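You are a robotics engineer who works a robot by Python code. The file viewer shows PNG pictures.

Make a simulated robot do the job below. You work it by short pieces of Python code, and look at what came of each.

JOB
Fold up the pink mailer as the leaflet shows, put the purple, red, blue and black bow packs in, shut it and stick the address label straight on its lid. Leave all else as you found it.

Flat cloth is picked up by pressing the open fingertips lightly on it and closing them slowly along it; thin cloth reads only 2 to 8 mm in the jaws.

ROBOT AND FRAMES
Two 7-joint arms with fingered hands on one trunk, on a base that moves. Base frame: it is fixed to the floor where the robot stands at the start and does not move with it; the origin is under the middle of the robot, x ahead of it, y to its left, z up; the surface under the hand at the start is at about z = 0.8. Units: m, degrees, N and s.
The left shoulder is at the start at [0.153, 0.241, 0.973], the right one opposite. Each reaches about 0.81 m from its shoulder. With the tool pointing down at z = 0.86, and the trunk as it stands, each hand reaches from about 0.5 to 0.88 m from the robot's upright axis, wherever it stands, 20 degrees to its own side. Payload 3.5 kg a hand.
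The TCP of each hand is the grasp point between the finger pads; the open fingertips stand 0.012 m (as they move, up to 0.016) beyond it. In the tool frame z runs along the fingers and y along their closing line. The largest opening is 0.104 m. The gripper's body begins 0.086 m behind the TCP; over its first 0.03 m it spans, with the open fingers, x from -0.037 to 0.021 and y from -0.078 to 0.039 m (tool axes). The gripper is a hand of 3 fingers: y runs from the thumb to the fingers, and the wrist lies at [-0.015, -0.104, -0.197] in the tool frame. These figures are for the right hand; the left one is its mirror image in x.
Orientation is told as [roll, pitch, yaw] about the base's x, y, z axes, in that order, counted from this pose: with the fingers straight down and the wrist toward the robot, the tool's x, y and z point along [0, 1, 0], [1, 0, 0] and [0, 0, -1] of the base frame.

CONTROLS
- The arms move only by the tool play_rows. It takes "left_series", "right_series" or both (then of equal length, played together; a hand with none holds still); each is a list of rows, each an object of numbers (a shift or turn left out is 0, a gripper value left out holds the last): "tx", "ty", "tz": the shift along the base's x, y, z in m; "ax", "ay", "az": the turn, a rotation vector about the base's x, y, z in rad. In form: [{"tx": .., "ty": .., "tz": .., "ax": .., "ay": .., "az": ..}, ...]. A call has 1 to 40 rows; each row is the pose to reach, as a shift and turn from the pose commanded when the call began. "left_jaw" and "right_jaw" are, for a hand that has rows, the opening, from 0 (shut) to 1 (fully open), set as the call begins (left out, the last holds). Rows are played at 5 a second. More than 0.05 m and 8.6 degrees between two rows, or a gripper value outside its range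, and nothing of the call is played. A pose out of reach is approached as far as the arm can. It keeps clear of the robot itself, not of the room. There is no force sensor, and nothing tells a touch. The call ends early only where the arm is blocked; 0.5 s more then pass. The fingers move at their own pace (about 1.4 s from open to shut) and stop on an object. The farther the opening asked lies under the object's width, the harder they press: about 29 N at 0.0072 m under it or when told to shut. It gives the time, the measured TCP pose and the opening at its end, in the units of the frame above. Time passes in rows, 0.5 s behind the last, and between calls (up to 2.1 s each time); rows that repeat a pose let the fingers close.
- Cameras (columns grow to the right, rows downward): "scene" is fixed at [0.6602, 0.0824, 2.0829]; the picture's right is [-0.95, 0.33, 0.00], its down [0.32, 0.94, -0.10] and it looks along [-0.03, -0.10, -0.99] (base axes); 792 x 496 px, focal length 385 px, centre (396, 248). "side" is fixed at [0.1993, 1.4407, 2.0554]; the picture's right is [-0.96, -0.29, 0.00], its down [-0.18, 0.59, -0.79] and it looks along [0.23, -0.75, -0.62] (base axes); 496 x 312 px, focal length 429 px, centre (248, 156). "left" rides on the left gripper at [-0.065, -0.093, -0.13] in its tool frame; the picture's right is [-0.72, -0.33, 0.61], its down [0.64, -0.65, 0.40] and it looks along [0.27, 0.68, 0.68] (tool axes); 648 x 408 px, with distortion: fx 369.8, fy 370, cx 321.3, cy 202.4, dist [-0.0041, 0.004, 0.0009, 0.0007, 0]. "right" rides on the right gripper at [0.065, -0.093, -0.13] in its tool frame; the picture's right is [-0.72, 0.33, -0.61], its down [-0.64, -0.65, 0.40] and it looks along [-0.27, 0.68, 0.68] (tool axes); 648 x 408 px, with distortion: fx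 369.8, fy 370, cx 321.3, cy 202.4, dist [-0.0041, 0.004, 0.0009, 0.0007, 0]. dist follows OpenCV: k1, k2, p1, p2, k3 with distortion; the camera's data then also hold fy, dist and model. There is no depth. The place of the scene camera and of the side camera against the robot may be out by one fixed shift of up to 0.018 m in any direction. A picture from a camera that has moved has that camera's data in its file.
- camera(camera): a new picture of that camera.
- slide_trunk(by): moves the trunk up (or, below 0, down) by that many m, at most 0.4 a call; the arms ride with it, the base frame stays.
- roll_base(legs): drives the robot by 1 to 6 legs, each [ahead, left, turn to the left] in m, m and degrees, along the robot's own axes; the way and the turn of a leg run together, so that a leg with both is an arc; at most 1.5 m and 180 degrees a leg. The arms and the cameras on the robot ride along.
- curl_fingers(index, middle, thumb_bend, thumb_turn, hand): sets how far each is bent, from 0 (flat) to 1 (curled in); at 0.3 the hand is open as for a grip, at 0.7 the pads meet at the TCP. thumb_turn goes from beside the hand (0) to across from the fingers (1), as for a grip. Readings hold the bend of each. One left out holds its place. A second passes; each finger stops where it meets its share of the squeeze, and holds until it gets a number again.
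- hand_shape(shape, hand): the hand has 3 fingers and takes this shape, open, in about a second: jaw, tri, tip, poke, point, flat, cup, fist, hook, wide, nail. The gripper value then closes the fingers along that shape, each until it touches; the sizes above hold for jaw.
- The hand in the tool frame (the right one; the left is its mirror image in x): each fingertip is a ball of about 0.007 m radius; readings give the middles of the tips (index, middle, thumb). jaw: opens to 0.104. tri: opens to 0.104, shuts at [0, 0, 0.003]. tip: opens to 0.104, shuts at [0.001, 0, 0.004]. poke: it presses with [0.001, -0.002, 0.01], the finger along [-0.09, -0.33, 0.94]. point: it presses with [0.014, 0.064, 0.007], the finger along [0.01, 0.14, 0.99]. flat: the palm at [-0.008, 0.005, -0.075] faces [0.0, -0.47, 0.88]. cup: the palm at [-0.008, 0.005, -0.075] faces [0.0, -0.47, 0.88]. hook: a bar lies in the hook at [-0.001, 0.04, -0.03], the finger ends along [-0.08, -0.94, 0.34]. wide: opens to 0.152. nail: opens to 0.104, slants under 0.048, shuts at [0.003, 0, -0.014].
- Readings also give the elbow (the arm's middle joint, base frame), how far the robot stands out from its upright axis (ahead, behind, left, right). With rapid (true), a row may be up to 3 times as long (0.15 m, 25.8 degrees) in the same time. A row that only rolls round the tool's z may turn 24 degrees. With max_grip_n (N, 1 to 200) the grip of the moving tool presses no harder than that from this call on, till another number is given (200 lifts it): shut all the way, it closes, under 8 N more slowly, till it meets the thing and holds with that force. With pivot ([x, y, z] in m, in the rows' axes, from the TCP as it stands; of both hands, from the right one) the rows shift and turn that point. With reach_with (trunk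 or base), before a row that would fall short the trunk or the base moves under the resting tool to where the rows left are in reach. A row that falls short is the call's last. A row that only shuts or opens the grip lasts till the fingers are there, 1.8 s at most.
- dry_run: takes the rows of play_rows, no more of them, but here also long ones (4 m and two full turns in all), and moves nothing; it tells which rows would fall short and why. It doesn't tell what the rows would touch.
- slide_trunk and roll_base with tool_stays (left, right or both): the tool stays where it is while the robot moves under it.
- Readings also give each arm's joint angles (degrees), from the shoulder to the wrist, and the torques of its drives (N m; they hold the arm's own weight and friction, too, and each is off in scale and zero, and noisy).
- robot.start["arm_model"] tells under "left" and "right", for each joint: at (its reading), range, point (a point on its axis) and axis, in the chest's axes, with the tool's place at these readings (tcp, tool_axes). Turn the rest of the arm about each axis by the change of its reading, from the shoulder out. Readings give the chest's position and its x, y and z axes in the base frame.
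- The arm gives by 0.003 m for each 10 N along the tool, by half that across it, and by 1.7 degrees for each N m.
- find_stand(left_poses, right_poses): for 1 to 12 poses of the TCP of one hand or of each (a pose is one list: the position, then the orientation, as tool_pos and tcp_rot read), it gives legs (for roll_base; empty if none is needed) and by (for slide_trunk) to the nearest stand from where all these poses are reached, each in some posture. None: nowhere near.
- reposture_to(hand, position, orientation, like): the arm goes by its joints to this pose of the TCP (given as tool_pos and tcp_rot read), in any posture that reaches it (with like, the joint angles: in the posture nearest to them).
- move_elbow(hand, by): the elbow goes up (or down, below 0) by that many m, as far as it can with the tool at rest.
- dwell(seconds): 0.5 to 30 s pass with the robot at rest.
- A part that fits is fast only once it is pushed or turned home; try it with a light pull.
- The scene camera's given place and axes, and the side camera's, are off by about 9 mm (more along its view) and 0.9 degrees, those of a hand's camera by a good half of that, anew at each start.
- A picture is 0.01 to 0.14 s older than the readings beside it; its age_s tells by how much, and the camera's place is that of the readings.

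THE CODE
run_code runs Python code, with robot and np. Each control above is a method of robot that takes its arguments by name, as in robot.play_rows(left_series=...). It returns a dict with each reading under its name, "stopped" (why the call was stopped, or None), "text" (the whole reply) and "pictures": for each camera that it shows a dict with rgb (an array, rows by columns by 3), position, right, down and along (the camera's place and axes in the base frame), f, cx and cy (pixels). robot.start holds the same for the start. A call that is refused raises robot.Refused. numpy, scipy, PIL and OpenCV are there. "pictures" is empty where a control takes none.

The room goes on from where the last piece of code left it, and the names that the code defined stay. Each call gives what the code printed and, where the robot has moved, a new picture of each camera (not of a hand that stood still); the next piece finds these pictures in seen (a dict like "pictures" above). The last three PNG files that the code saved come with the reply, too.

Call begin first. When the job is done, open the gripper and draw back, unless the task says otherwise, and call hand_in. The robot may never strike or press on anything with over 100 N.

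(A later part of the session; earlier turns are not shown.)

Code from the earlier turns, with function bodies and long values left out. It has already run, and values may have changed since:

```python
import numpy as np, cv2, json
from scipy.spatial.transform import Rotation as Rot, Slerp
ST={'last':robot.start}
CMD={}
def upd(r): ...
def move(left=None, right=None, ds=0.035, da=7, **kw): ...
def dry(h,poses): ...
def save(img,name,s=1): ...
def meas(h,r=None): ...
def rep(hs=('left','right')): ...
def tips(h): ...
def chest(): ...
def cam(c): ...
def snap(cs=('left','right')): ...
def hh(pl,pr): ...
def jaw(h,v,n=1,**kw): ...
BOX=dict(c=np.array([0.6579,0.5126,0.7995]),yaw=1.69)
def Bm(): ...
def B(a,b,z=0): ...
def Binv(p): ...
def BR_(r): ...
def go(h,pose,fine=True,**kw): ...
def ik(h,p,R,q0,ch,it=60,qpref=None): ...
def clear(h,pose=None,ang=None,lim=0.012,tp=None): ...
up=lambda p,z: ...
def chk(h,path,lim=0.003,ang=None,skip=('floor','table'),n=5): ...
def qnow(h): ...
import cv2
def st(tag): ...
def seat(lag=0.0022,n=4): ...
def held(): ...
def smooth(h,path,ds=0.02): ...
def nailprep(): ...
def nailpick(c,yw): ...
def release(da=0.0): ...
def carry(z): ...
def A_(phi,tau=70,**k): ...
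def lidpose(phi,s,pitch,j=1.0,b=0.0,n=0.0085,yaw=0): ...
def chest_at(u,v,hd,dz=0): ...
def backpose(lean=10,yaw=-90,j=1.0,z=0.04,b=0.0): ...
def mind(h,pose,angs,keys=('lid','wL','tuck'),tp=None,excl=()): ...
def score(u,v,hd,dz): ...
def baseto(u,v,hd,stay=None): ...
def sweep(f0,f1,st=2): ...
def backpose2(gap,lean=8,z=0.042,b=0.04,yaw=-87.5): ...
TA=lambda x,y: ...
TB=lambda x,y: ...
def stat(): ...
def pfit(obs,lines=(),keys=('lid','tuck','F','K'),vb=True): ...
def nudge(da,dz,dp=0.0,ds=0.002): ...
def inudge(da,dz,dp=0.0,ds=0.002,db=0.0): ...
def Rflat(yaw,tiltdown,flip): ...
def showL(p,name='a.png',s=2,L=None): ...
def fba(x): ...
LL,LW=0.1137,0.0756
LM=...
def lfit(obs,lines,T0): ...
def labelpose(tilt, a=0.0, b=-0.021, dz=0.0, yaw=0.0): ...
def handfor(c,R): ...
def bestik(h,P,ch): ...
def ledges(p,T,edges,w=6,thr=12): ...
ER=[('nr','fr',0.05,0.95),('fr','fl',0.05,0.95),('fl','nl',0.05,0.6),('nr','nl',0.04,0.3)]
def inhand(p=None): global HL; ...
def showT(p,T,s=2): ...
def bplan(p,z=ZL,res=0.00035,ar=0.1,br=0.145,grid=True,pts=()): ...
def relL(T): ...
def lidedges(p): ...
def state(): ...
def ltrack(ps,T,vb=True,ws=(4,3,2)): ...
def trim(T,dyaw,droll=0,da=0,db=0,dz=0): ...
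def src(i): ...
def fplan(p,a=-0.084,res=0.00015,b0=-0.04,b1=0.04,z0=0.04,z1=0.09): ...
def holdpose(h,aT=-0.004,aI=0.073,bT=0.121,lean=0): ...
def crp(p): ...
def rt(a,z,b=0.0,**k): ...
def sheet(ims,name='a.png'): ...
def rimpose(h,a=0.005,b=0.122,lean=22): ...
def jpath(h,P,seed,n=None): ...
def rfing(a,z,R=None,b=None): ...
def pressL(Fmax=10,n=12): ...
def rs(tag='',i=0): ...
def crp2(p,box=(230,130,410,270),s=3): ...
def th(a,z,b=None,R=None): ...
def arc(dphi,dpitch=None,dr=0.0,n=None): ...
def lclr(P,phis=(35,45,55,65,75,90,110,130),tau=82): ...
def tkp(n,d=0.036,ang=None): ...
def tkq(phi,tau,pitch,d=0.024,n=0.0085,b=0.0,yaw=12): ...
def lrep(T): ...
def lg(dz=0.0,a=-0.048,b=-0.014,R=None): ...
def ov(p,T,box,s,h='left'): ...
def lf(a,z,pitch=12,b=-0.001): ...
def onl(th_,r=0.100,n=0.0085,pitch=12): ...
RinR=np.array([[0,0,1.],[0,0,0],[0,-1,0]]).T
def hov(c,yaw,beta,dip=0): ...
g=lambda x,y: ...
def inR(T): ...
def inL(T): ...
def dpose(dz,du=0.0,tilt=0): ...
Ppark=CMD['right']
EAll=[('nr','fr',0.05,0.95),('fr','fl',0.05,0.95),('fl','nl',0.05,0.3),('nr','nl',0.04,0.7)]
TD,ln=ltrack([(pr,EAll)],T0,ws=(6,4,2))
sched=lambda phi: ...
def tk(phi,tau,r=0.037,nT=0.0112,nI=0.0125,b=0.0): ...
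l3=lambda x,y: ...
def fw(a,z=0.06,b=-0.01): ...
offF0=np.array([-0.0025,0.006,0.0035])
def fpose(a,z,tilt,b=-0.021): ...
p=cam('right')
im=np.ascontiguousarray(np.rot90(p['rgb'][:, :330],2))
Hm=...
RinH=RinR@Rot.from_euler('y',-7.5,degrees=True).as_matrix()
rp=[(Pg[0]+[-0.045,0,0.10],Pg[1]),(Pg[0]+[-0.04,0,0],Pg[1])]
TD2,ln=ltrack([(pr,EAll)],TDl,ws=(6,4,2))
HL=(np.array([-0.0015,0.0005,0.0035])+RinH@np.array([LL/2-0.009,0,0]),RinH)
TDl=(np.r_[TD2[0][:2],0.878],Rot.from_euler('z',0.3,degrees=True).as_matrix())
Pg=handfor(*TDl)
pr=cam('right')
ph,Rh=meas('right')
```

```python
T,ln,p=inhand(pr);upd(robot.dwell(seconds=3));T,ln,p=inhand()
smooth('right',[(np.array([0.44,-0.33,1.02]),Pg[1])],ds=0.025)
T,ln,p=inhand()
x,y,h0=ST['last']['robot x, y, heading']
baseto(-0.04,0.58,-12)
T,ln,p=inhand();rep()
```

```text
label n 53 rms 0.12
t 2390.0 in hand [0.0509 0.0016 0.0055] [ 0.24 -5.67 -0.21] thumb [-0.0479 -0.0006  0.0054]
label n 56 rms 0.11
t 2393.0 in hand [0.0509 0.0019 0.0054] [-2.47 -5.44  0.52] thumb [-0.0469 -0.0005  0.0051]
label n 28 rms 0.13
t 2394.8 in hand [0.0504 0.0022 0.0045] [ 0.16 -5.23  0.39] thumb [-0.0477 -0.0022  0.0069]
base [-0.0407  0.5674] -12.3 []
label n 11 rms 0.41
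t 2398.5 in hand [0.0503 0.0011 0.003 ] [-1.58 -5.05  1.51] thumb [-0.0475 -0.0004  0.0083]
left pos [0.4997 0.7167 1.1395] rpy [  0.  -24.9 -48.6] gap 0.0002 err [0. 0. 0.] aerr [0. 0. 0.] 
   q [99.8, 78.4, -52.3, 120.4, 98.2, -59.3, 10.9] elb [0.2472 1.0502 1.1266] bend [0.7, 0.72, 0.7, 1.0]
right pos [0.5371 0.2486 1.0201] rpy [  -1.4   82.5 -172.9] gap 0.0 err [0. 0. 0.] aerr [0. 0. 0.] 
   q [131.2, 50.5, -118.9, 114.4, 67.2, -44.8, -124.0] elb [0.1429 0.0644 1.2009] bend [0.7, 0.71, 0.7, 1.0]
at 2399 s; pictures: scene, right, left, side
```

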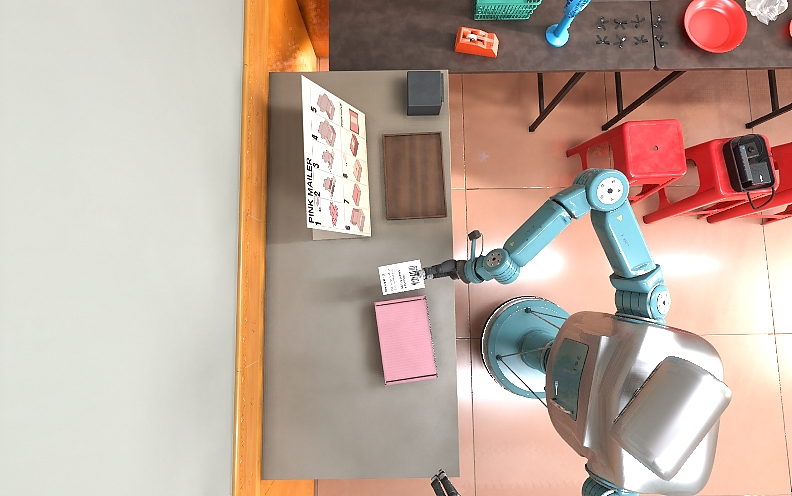

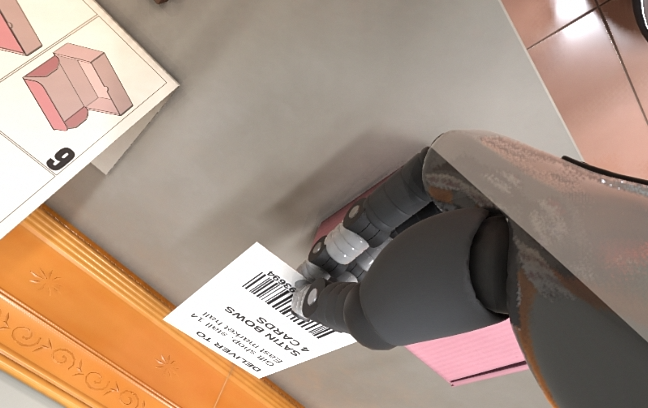

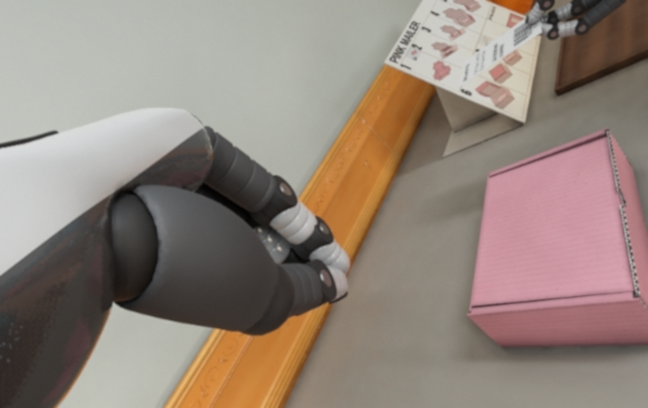

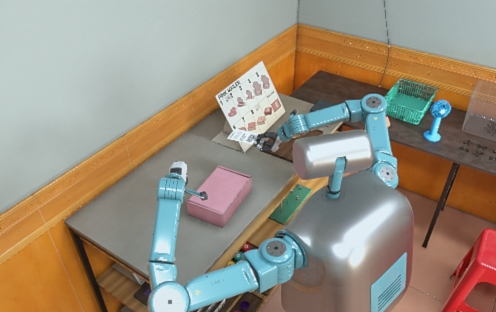

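```python
ph,Rh=meas('right');p=seen['right'] if False else cam('right')
T,e=lfit([(p,'nr',(257,241)),(p,'fr',(164,319)),(p,'fl',(260,379))],[(p,'fl','nl',(355,342)),(p,'nr','nl',(296,272))],(ph+Rh@HL[0],Rh@HL[1]));print(e)
HL=(Rh.T@(T[0]-ph),Rh.T@T[1]);T,ln,p=inhand(p)
baseto(0.035,0.575,-12)
ZL=0.0725
P1=handfor(*labelpose(16,a=0.0,dz=0.06));P2=handfor(*labelpose(16,a=0.0,dz=0.012))
print(clear('right',handfor(*labelpose(16)),None,0.02),dry('right',[P1,P2]).split('\n')[0])
move(right=P1,ds=0.025,da=4);smooth('right',[P2],ds=0.015)
pr=cam('right');ph,Rh=meas('right');save(ov(pr,(ph+Rh@HL[0],Rh@HL[1]),(100,150,450,408),3,'right'),'c.png');save(bplan(pr),'b.png')
```

```text
0.43931706142445787
label n 56 rms 0.07
t 2398.5 in hand [0.0516 0.0036 0.0078] [-1.26 -5.49  1.55] thumb [-0.0492 -0.0028  0.0039]
base [0.0368 0.5756] -12.4 []
['F-mid17 12', 'lid-mid17 12', 'tuck-mid17 12'] every row is in reach
at 2403 s; pictures: scene, right, left, side, c.png, b.png
```

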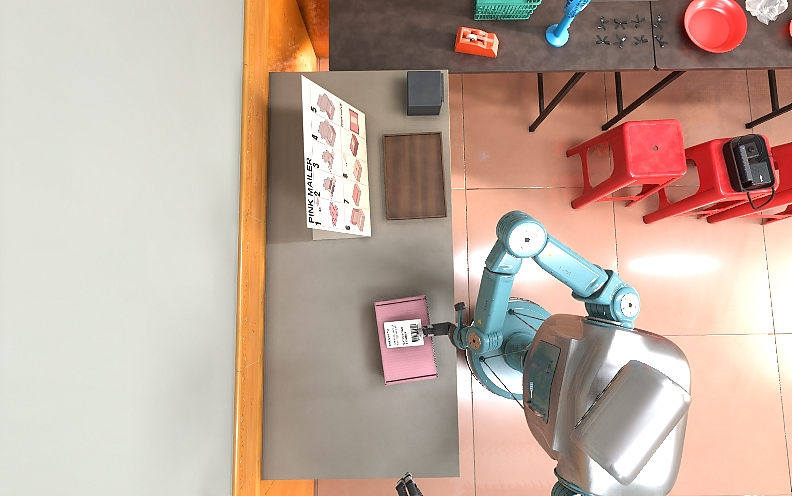

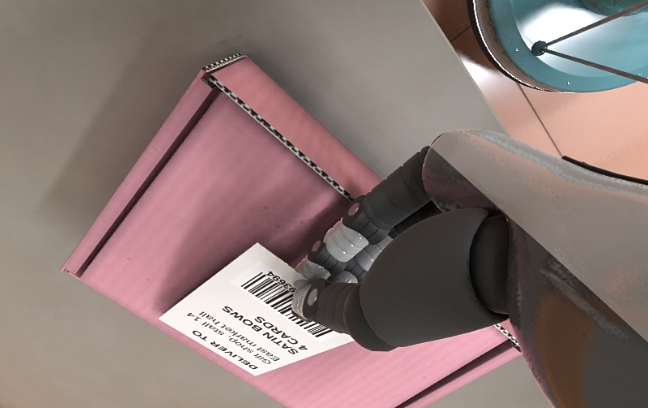

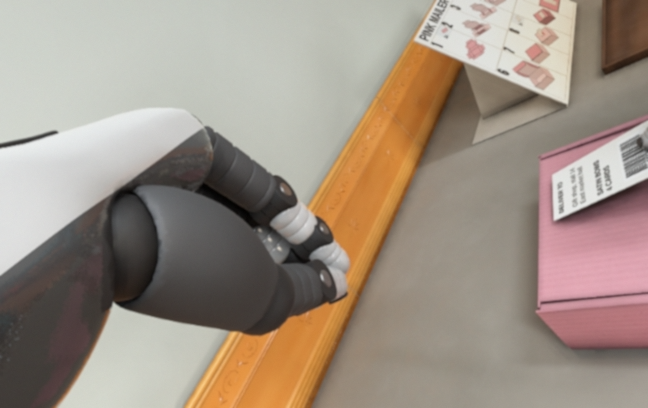

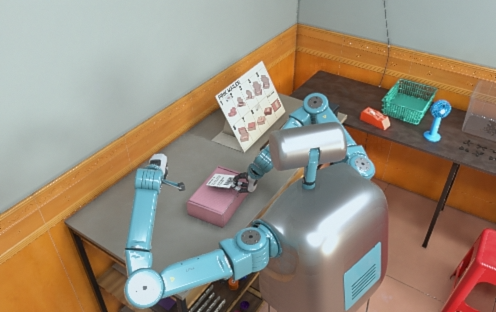

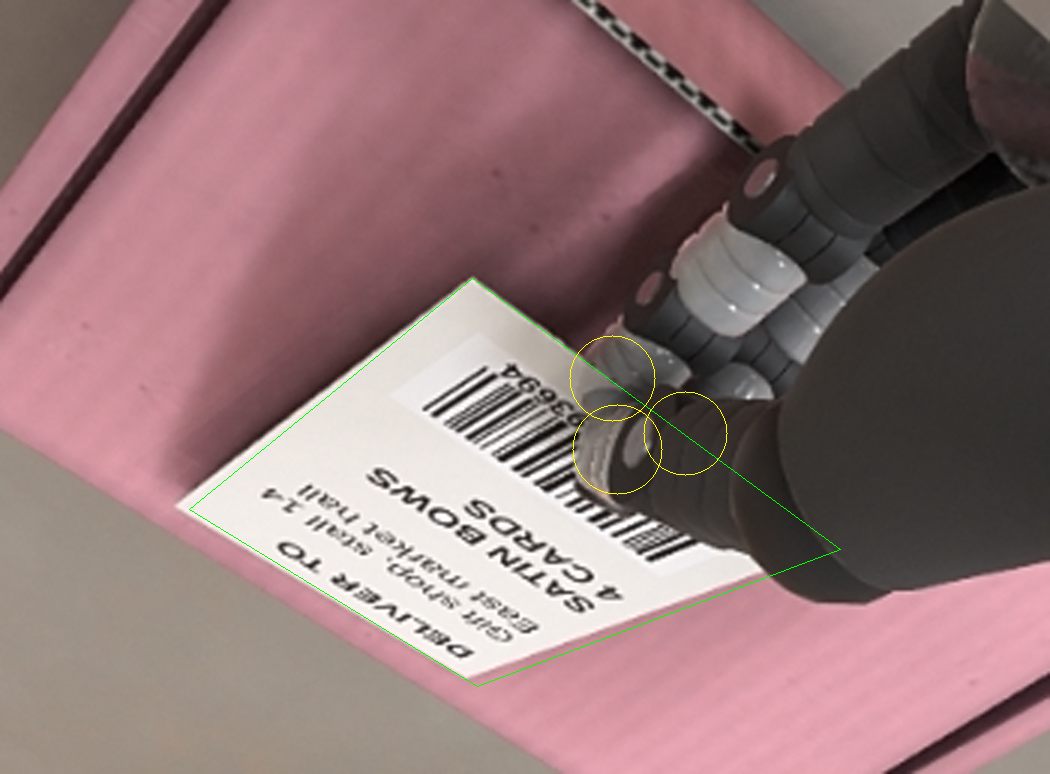

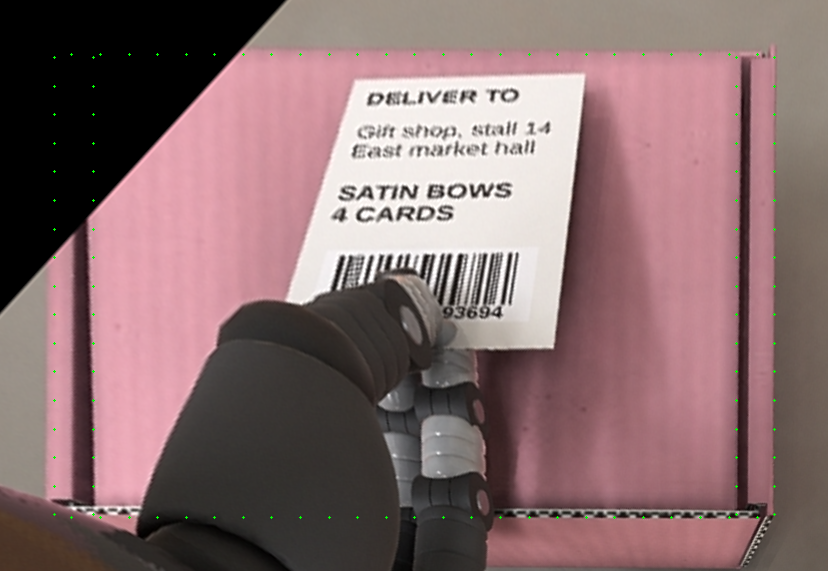

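```python
c3=lambda x,y:(100+(x+.5)/3-.5,150+(y+.5)/3-.5)
BOX['c']=BOX['c']+Bm()@[0.0013,0.001,0];BOX['yaw']=7.85
T,e=lfit([(pr,'nr',c3(472,277)),(pr,'fr',c3(174,505)),(pr,'fl',c3(467,678))],[(pr,'fl','nl',c3(755,575)),(pr,'nr','nl',c3(570,348))],(ph+Rh@HL[0],Rh@HL[1]));print(e)
HL=(Rh.T@(T[0]-ph),Rh.T@T[1]);T,ln,p=inhand(pr);relL(T);print(lidedges(pr))
P=handfor(*labelpose(13,a=0.001,dz=0.003));print(clear('right',handfor(*labelpose(13)),None,0.02))
smooth('right',[P],ds=0.006)
T,prh=state();save(ov(prh,T,(100,150,450,408),3,'right'),'c.png');save(bplan(prh),'b.png')
```

```text
0.039122963166496265
label n 55 rms 0.09
t 2403.4 in hand [0.05   0.0014 0.0087] [-2.71 -5.68  0.23] thumb [-0.0476 -0.0018  0.003 ]
label yaw/tilt/roll vs box [-0.76 15.71 -2.05] {'fl': array([0.0554, 0.0124, 0.0855]), 'fr': array([ 0.0551, -0.0631,  0.0881]), 'nr': array([-0.0543, -0.0617,  0.1189]), 'nl': array([-0.0541,  0.0139,  0.1163])}
{'bR': np.float64(-0.11446694310182455), 'yaw': np.float64(-0.01642163314537122), 'aB': np.float64(0.0819586821701182), 'aF': np.float64(-0.07964449129115836)}
['F-idx11 4', 'lid-idx11 4', 'tuck-idx11 4']
label n 42 rms 0.09
t 2404.6 in hand [0.0593 0.0055 0.0051] [-0.8  -7.71 -1.83] thumb [-0.0561 -0.0077  0.0099]
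label yaw/tilt/roll vs box [-2.21 11.27  1.35] {'fl': array([0.0681, 0.0201, 0.0752]), 'fr': array([ 0.0648, -0.0554,  0.0734]), 'nr': array([-0.0466, -0.0511,  0.0957]), 'nl': array([-0.0434,  0.0244,  0.0974])}
{'bR': -0.1154, 'yaw': -0.1526, 'aB': 0.0826, 'aF': -0.0785}
REL far a 0.0644 b -0.0148 z 0.0743 yaw -2.06
at 2405 s; pictures: scene, right, side, c.png, b.png
```

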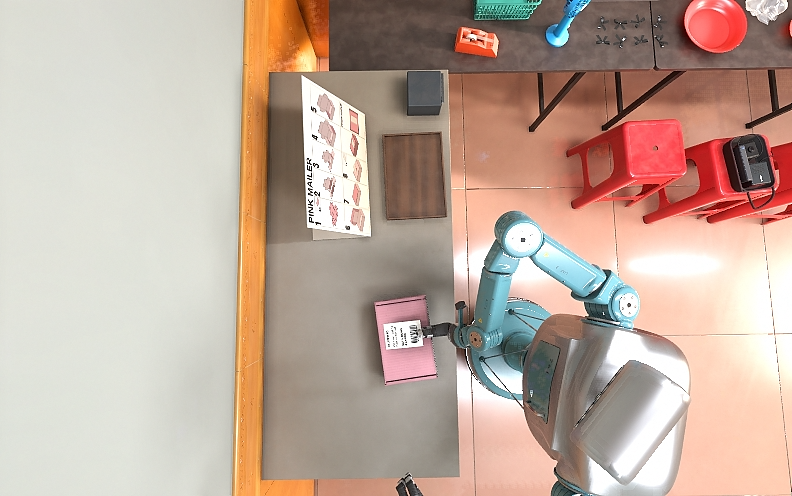

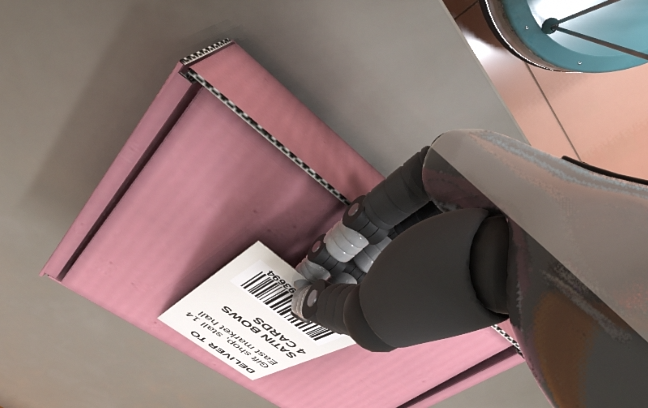

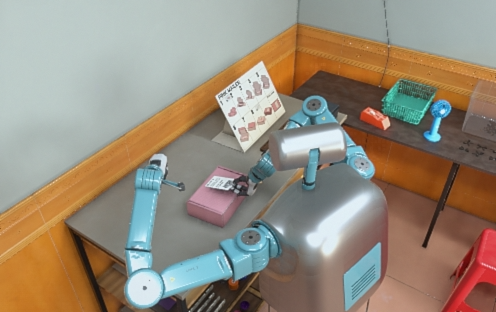

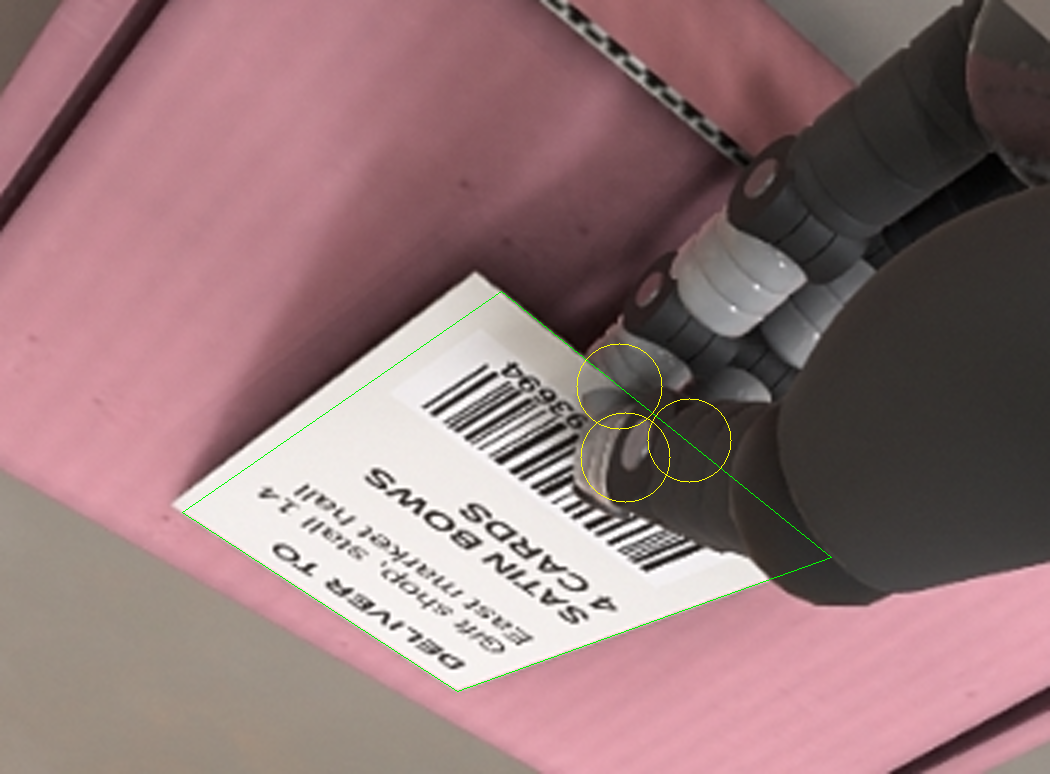

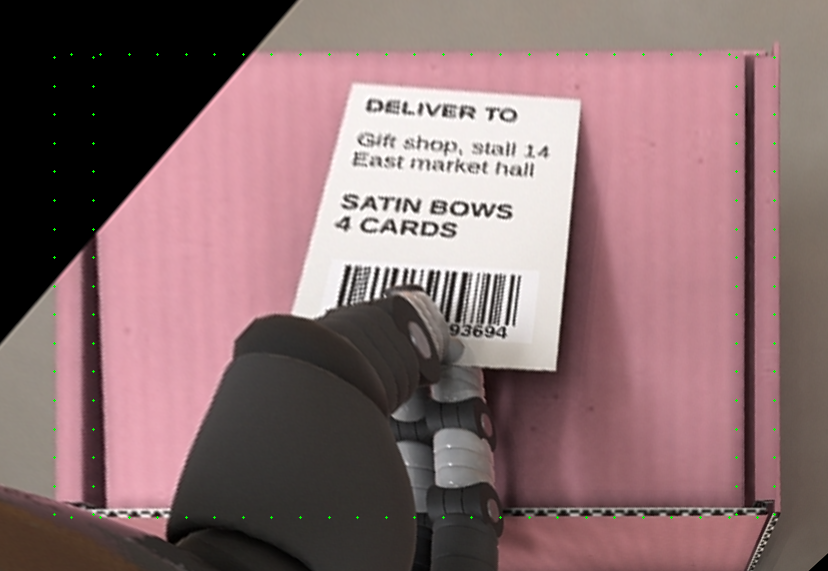

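```python
ph,Rh=meas('right')
T,e=lfit([(prh,'nr',c3(476,270)),(prh,'fr',c3(171,504)),(prh,'fl',c3(456,691))],[(prh,'fl','nl',c3(765,581)),(prh,'nr','nl',c3(575,348))],(ph+Rh@HL[0],Rh@HL[1]));print(e)
T,ln=ltrack([(prh,ER)],T,ws=(3,2));HL=(Rh.T@(T[0]-ph),Rh.T@T[1]);relL(T)
def inhand(p=None):
    global HL
    p=p or cam('right');ph,Rh=meas('right');T,ln=ltrack([(p,ER)],(ph+Rh@HL[0],Rh@HL[1]),ws=(8,6,3,2))
    HL=(Rh.T@(T[0]-ph),Rh.T@T[1]);return T,ln,p
print(Binv(prh['position']),[Binv(t).round(4) for t in tips('right')])
RV=BR_([0,-15,-60]);PVl=(B(0.045,0.13,0.115),RV)
lp=[(B(0.07,0.26,0.22),BR_([0,-18,-52])),(B(0.06,0.2,0.13),RV),PVl]
q=qnow('left')
for P in lp:
    q,e=ik('left',*P,q,chest(),it=30);print(q.round(0),round(e,1),round(hh(P,CMD['right']),3),round(hh(P,fpose(-0.056,0.084,75)),3))
print(chk('left',lp,lim=0.015))
```

```text
0.13884590403555805
label n 56 rms 0.11
label yaw/tilt/roll vs box [-0.58 12.61  2.4 ] {'fl': array([0.0608, 0.0162, 0.0803]), 'fr': array([ 0.0593, -0.0594,  0.0773]), 'nr': array([-0.0516, -0.0582,  0.1021]), 'nl': array([-0.0502,  0.0173,  0.1052])}
[-0.1461 -0.0961  0.227 ] [array([-0.0448, -0.0258,  0.0953]), array([-0.0438, -0.0098,  0.0948]), array([-0.0427, -0.0213,  0.1059])]
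[ 88.  76. -61. 122.  81. -52.  17.] 0.0 0.295 0.207
[ 80.  66. -67. 119.  71. -46.  15.] 0.0 0.216 0.163
[ 81.  53. -70. 117.  58. -50.  28.] 0.0 0.146 0.102
left contacts {} | every row is in reach
True
at 2405 s; pictures: scene, side
```

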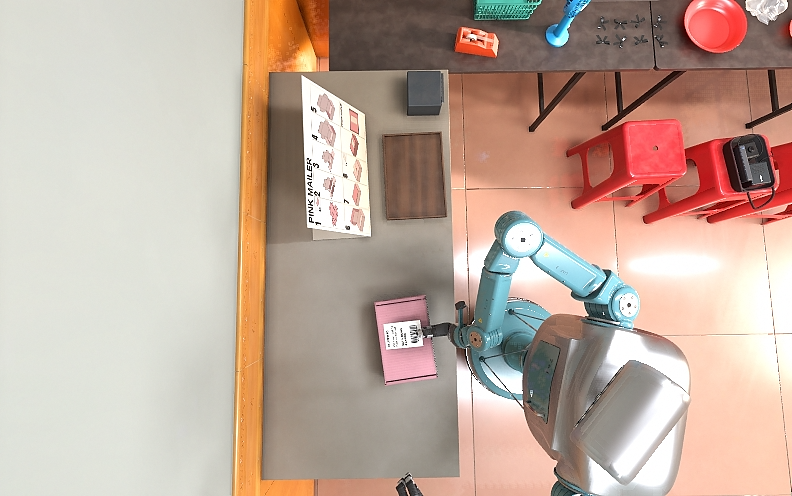

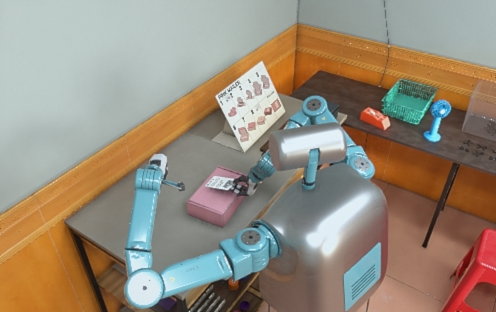

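```python
def about(X,rv,d=(0,0,0),P=None):
    p,R=P or CMD['right'];Rr=Rot.from_rotvec(Bm()@np.radians(rv)).as_matrix();return (X+Rr@(p-X)+Bm()@np.array(d,float),Rr@R)
Xp=CMD['right'][0]+CMD['right'][1]@np.array([0,0,0.0035])
P=about(Xp,[-1.6,2.8,0.2],[0,0,0])
move(left=lp,right=[P,P,P],ds=0.03);go('left',PVl)
T,prh=state();plh=cam('left')
save(ov(prh,T,(100,150,450,408),3,'right'),'c.png');save(np.hstack([bplan(prh),bplan(plh)]),'b.png');save(ov(plh,T,(300,0,648,260),4,'right'),'a.png')
```

```text
label n 44 rms 0.29
label yaw/tilt/roll vs box [ 0.76 15.83  0.66] {'fl': array([0.055 , 0.0181, 0.0734]), 'fr': array([ 0.0557, -0.0575,  0.0725]), 'nr': array([-0.0536, -0.059 ,  0.1036]), 'nl': array([-0.0544,  0.0166,  0.1044])}
{'bR': -0.1157, 'yaw': 0.7245, 'aB': 0.0816, 'aF': -0.0786}
REL far a 0.0539 b -0.0165 z 0.0729 yaw 0.03
at 2408 s; pictures: scene, right, left, side, c.png, b.png, a.png
```

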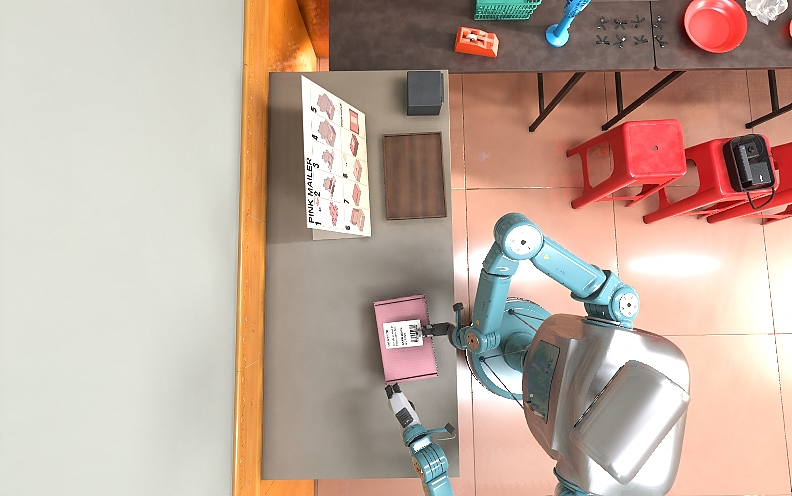

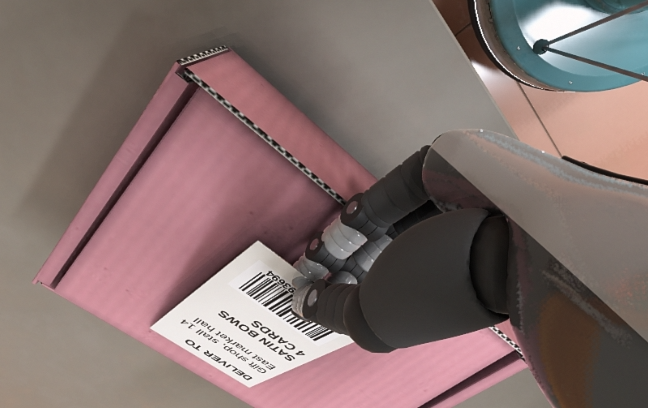

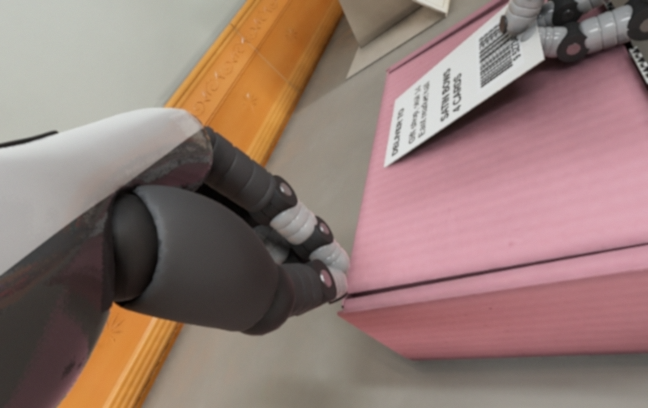

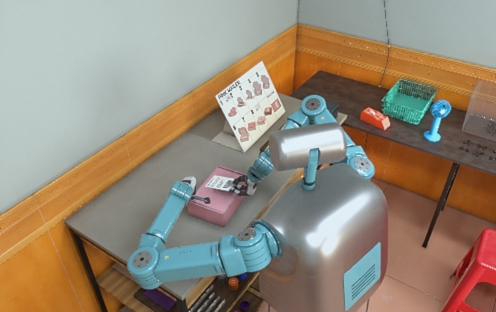

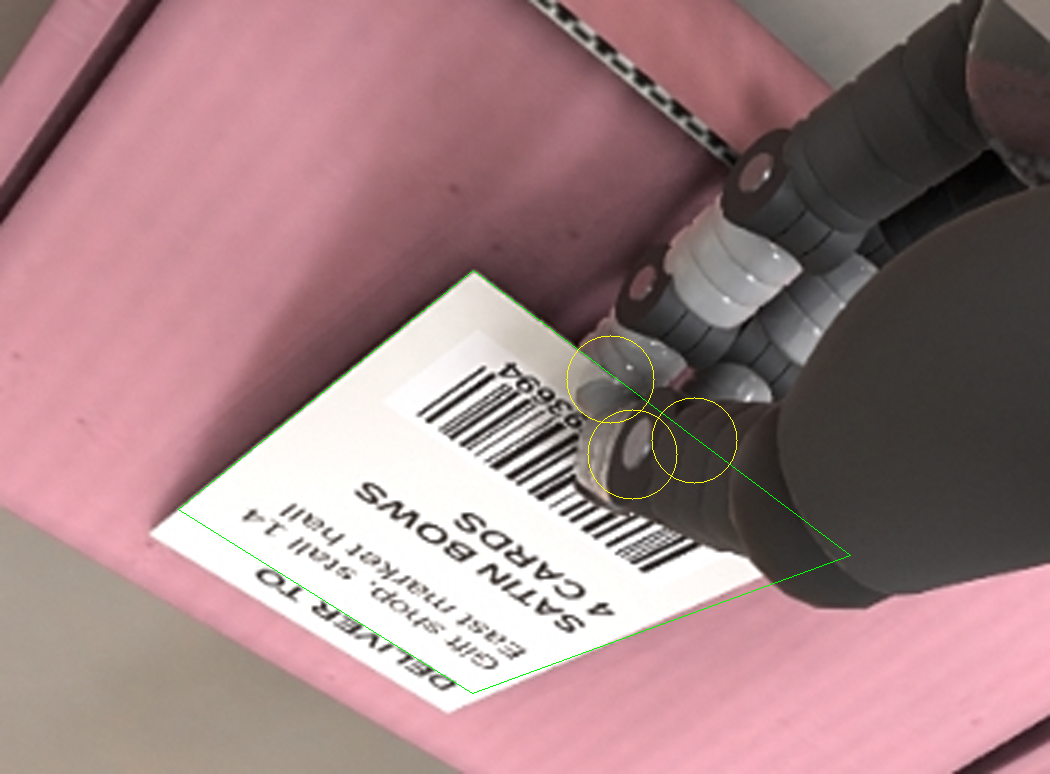

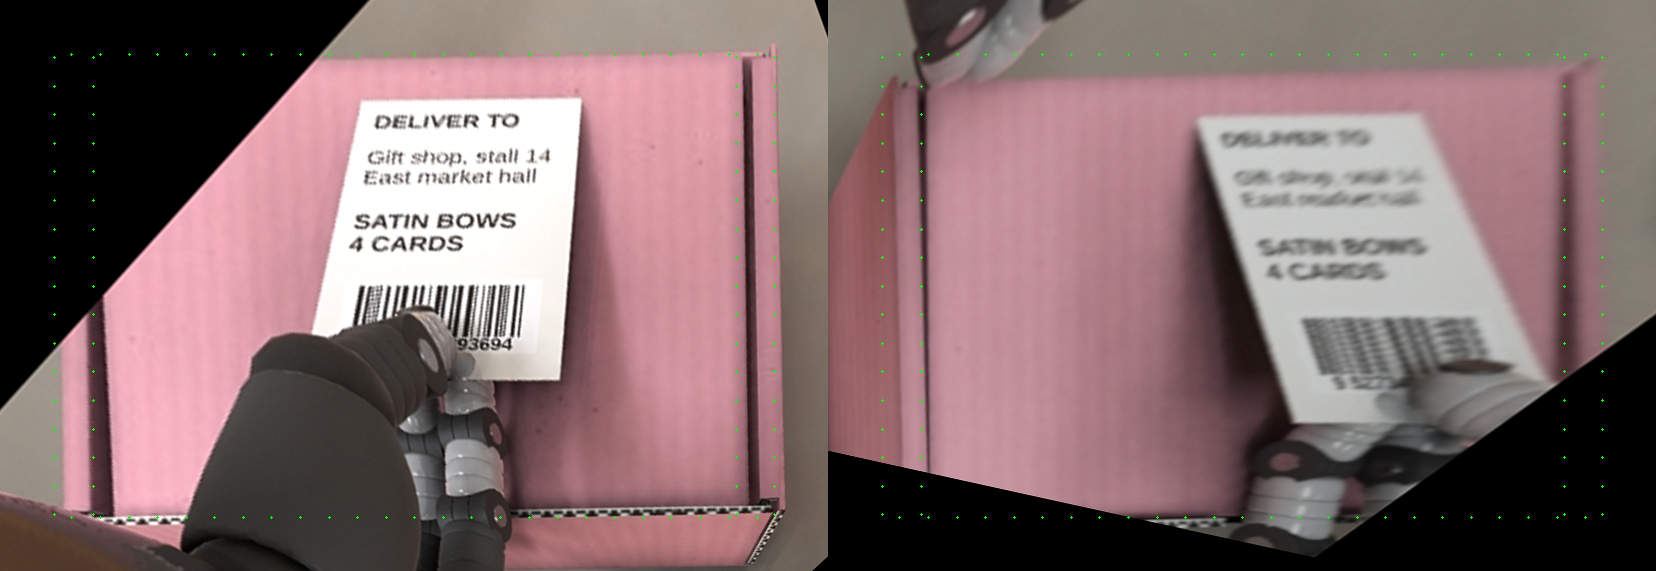

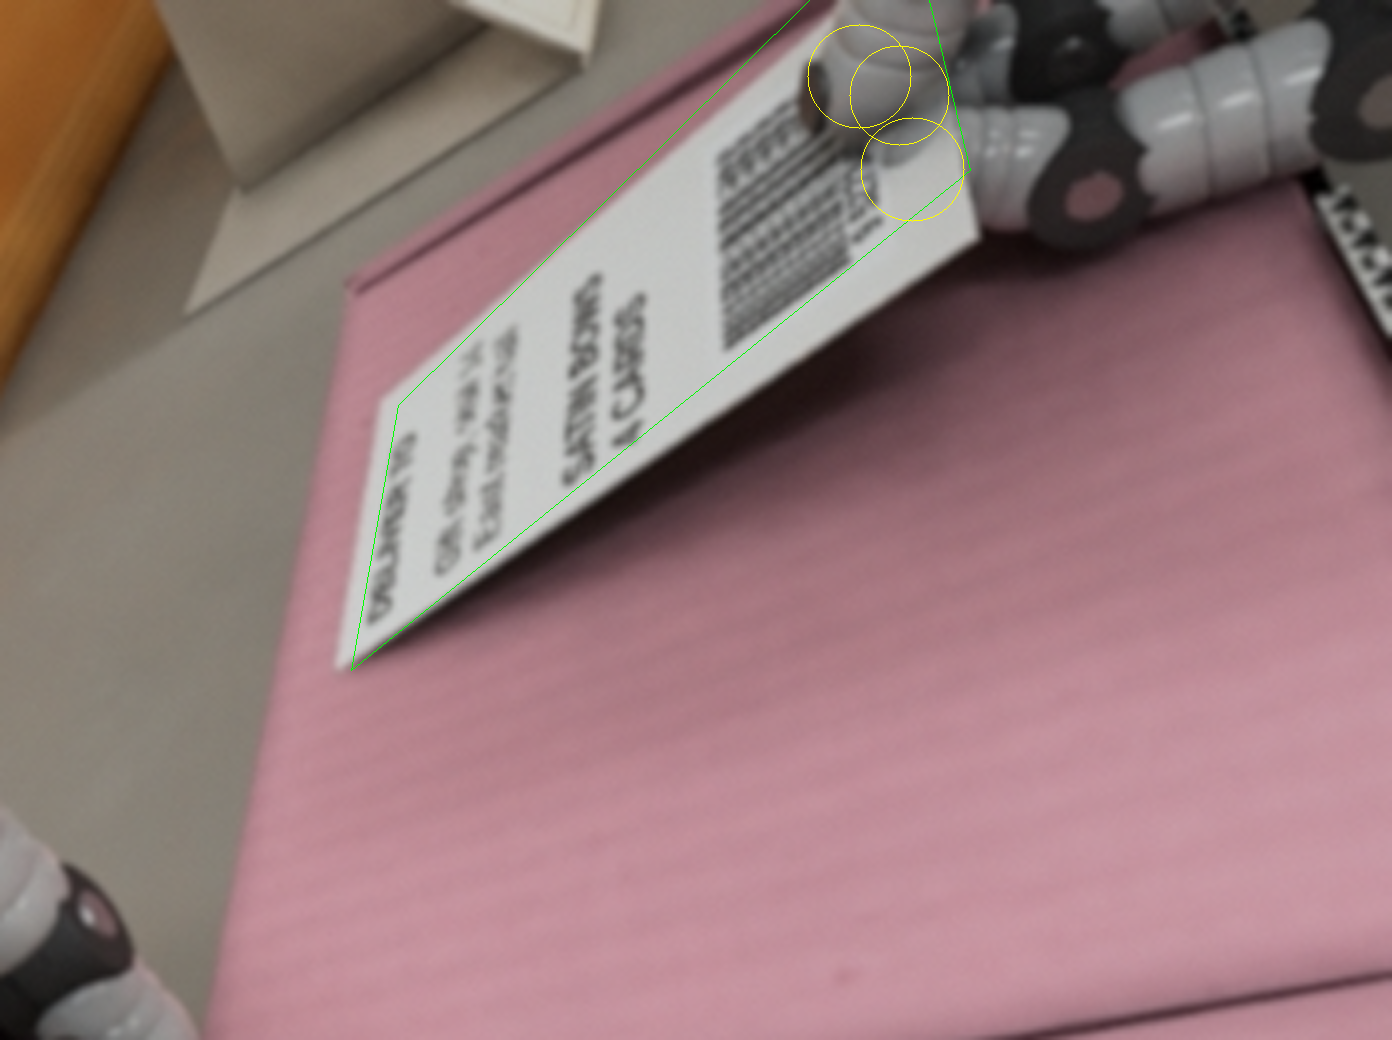

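```python
rep()
```

```text
left pos [0.6016 0.5823 0.9173] rpy [ -0.1 -15.2 -51.9] gap 0.0002 err [-0.0005 -0.0005  0.0008] aerr [-0.2 -0.   0.2] 
   q [80.1, 52.7, -69.4, 117.6, 57.0, -50.6, 28.8] elb [0.4182 0.9669 1.0455] bend [0.7, 0.72, 0.7, 1.0]
right pos [0.5304 0.4205 0.9001] rpy [  -2.8   68.5 -175.5] gap 0.0 err [-0.0006  0.001   0.0024] aerr [ 0.1  0.  -0. ] 
   q [120.2, 23.5, -117.7, 123.9, 57.6, -60.3, -86.5] elb [0.3286 0.1692 1.1893] bend [0.71, 0.71, 0.7, 1.0]
at 2408 s; pictures: none, as the robot has not moved
```

```python
V=snap(('left','right','scene','side'))
save(np.hstack([V['left']['rgb'],V['right']['rgb']]),'a.png')
save(np.hstack([bplan(V['right']),]),'b.png')
im=cv2.resize(V['left']['rgb'][0:240,300:648],None,fx=4,fy=4,interpolation=cv2.INTER_CUBIC)
save(im,'c.png')
print([Binv(t).round(4) for t in tips('right')])
print(Binv(meas('right')[0]), offF0)
print(LM)
```

```text
[array([-0.0461, -0.0281,  0.0934]), array([-0.0459, -0.0098,  0.0927]), array([-0.0441, -0.0206,  0.1029])]
[-0.0482 -0.021   0.0986] [-0.0025  0.006   0.0035]
{'fl': array([0.0568, 0.0378, 0.    ]), 'fr': array([ 0.0568, -0.0378,  0.    ]), 'nr': array([-0.0568, -0.0378,  0.    ]), 'nl': array([-0.0568,  0.0378,  0.    ])}
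at 2408 s; pictures: a.png, b.png, c.png
```

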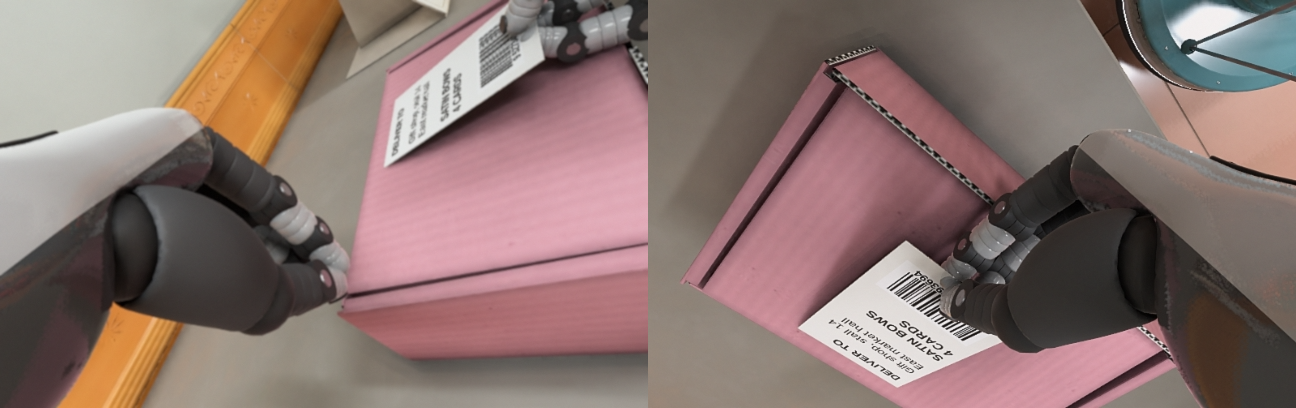

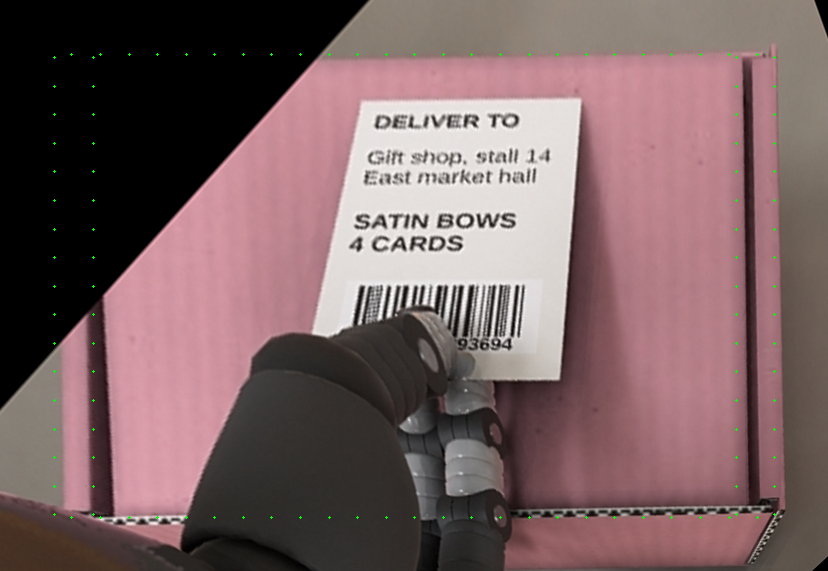

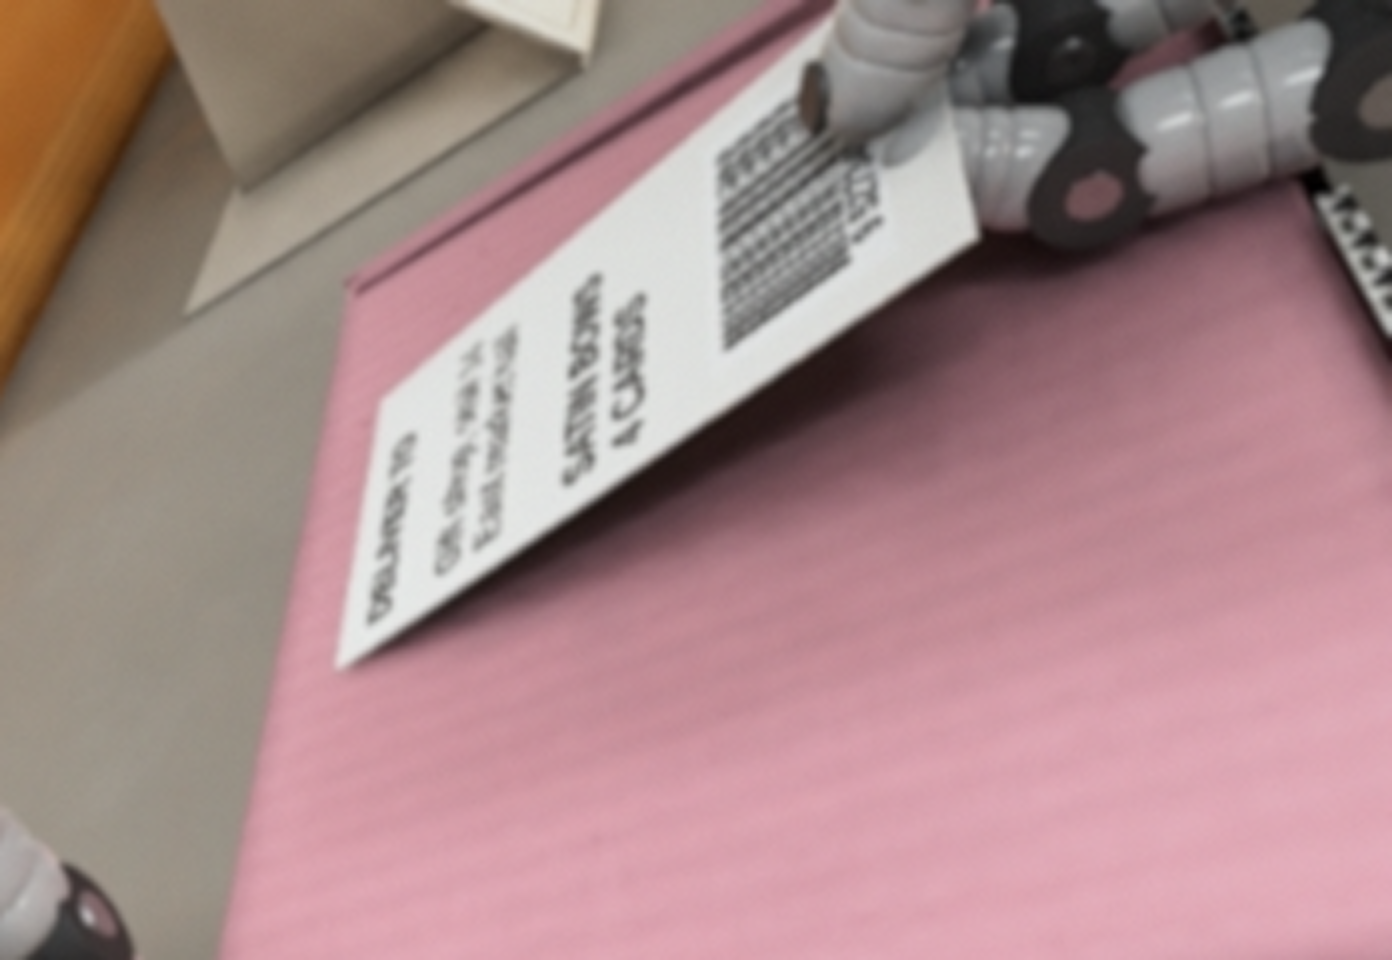

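```python
c4=lambda x,y:(300+(x+.5)/4-.5,(y+.5)/4-.5)
pr,pl=V['right'],V['left']
T0=(B(0.008,-0.019,0.085),BR_([0,0,0])*0+Bm()@Rot.from_euler('y',12,degrees=True).as_matrix())
Tr,e=lfit([(pr,'nr',c3(473,270)),(pr,'fr',c3(149,533)),(pr,'fl',c3(449,713))],[(pr,'fl','nl',c3(762,583)),(pr,'nr','nl',c3(575,345))],T0);print(e);relL(Tr)
Tl,e=lfit([(pl,'fl',c4(336,668)),(pl,'fr',c4(382,400)),(pl,'nl',c4(979,238))],[(pl,'fr','nr',c4(700,128)),(pl,'nr','nl',c4(950,105))],T0);print(e);relL(Tl)
Tb,e=lfit([(pr,'nr',c3(473,270)),(pr,'fr',c3(149,533)),(pr,'fl',c3(449,713)),(pl,'fl',c4(336,668)),(pl,'fr',c4(382,400)),(pl,'nl',c4(979,238))],[(pr,'fl','nl',c3(762,583)),(pr,'nr','nl',c3(575,345))],T0);print(e);relL(Tb)
save(ov(pr,Tb,(100,150,420,408),4,'right'),'a.png');save(ov(pl,Tb,(300,0,648,240),4,'right'),'b.png')
for T in (Tr,Tl,Tb):
    print([((t-T[0])@T[1]).round(4) for t in tips('right')])
```

```text
0.25198429150653223
label yaw/tilt/roll vs box [-0.54 12.2  -0.72] {'fl': array([0.0585, 0.0158, 0.0778]), 'fr': array([ 0.058 , -0.0598,  0.0787]), 'nr': array([-0.0532, -0.0587,  0.1027]), 'nl': array([-0.0527,  0.0169,  0.1018])}
0.21522779508589912
label yaw/tilt/roll vs box [-0.31 11.38 -1.25] {'fl': array([0.0594, 0.0147, 0.0722]), 'fr': array([ 0.0593, -0.0609,  0.0739]), 'nr': array([-0.0521, -0.0603,  0.0963]), 'nl': array([-0.052 ,  0.0153,  0.0947])}
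1.9901867984648065
label yaw/tilt/roll vs box [-0.6  11.81 -1.76] {'fl': array([0.0595, 0.017 , 0.0749]), 'fr': array([ 0.0592, -0.0585,  0.0772]), 'nr': array([-0.052 , -0.0574,  0.1005]), 'nl': array([-0.0517,  0.0182,  0.0982])}
[array([-0.0482, -0.007 , -0.0073]), array([-0.0481,  0.0113, -0.0077]), array([-0.0484,  0.0004,  0.0025])]
[array([-0.0505, -0.0056, -0.001 ]), array([-0.0503,  0.0127, -0.0013]), array([-0.0505,  0.0017,  0.0089])]
[array([-0.0499, -0.0083, -0.0048]), array([-0.0497,  0.01  , -0.005 ]), array([-0.05  , -0.0011,  0.0051])]
at 2408 s; pictures: a.png, b.png
```

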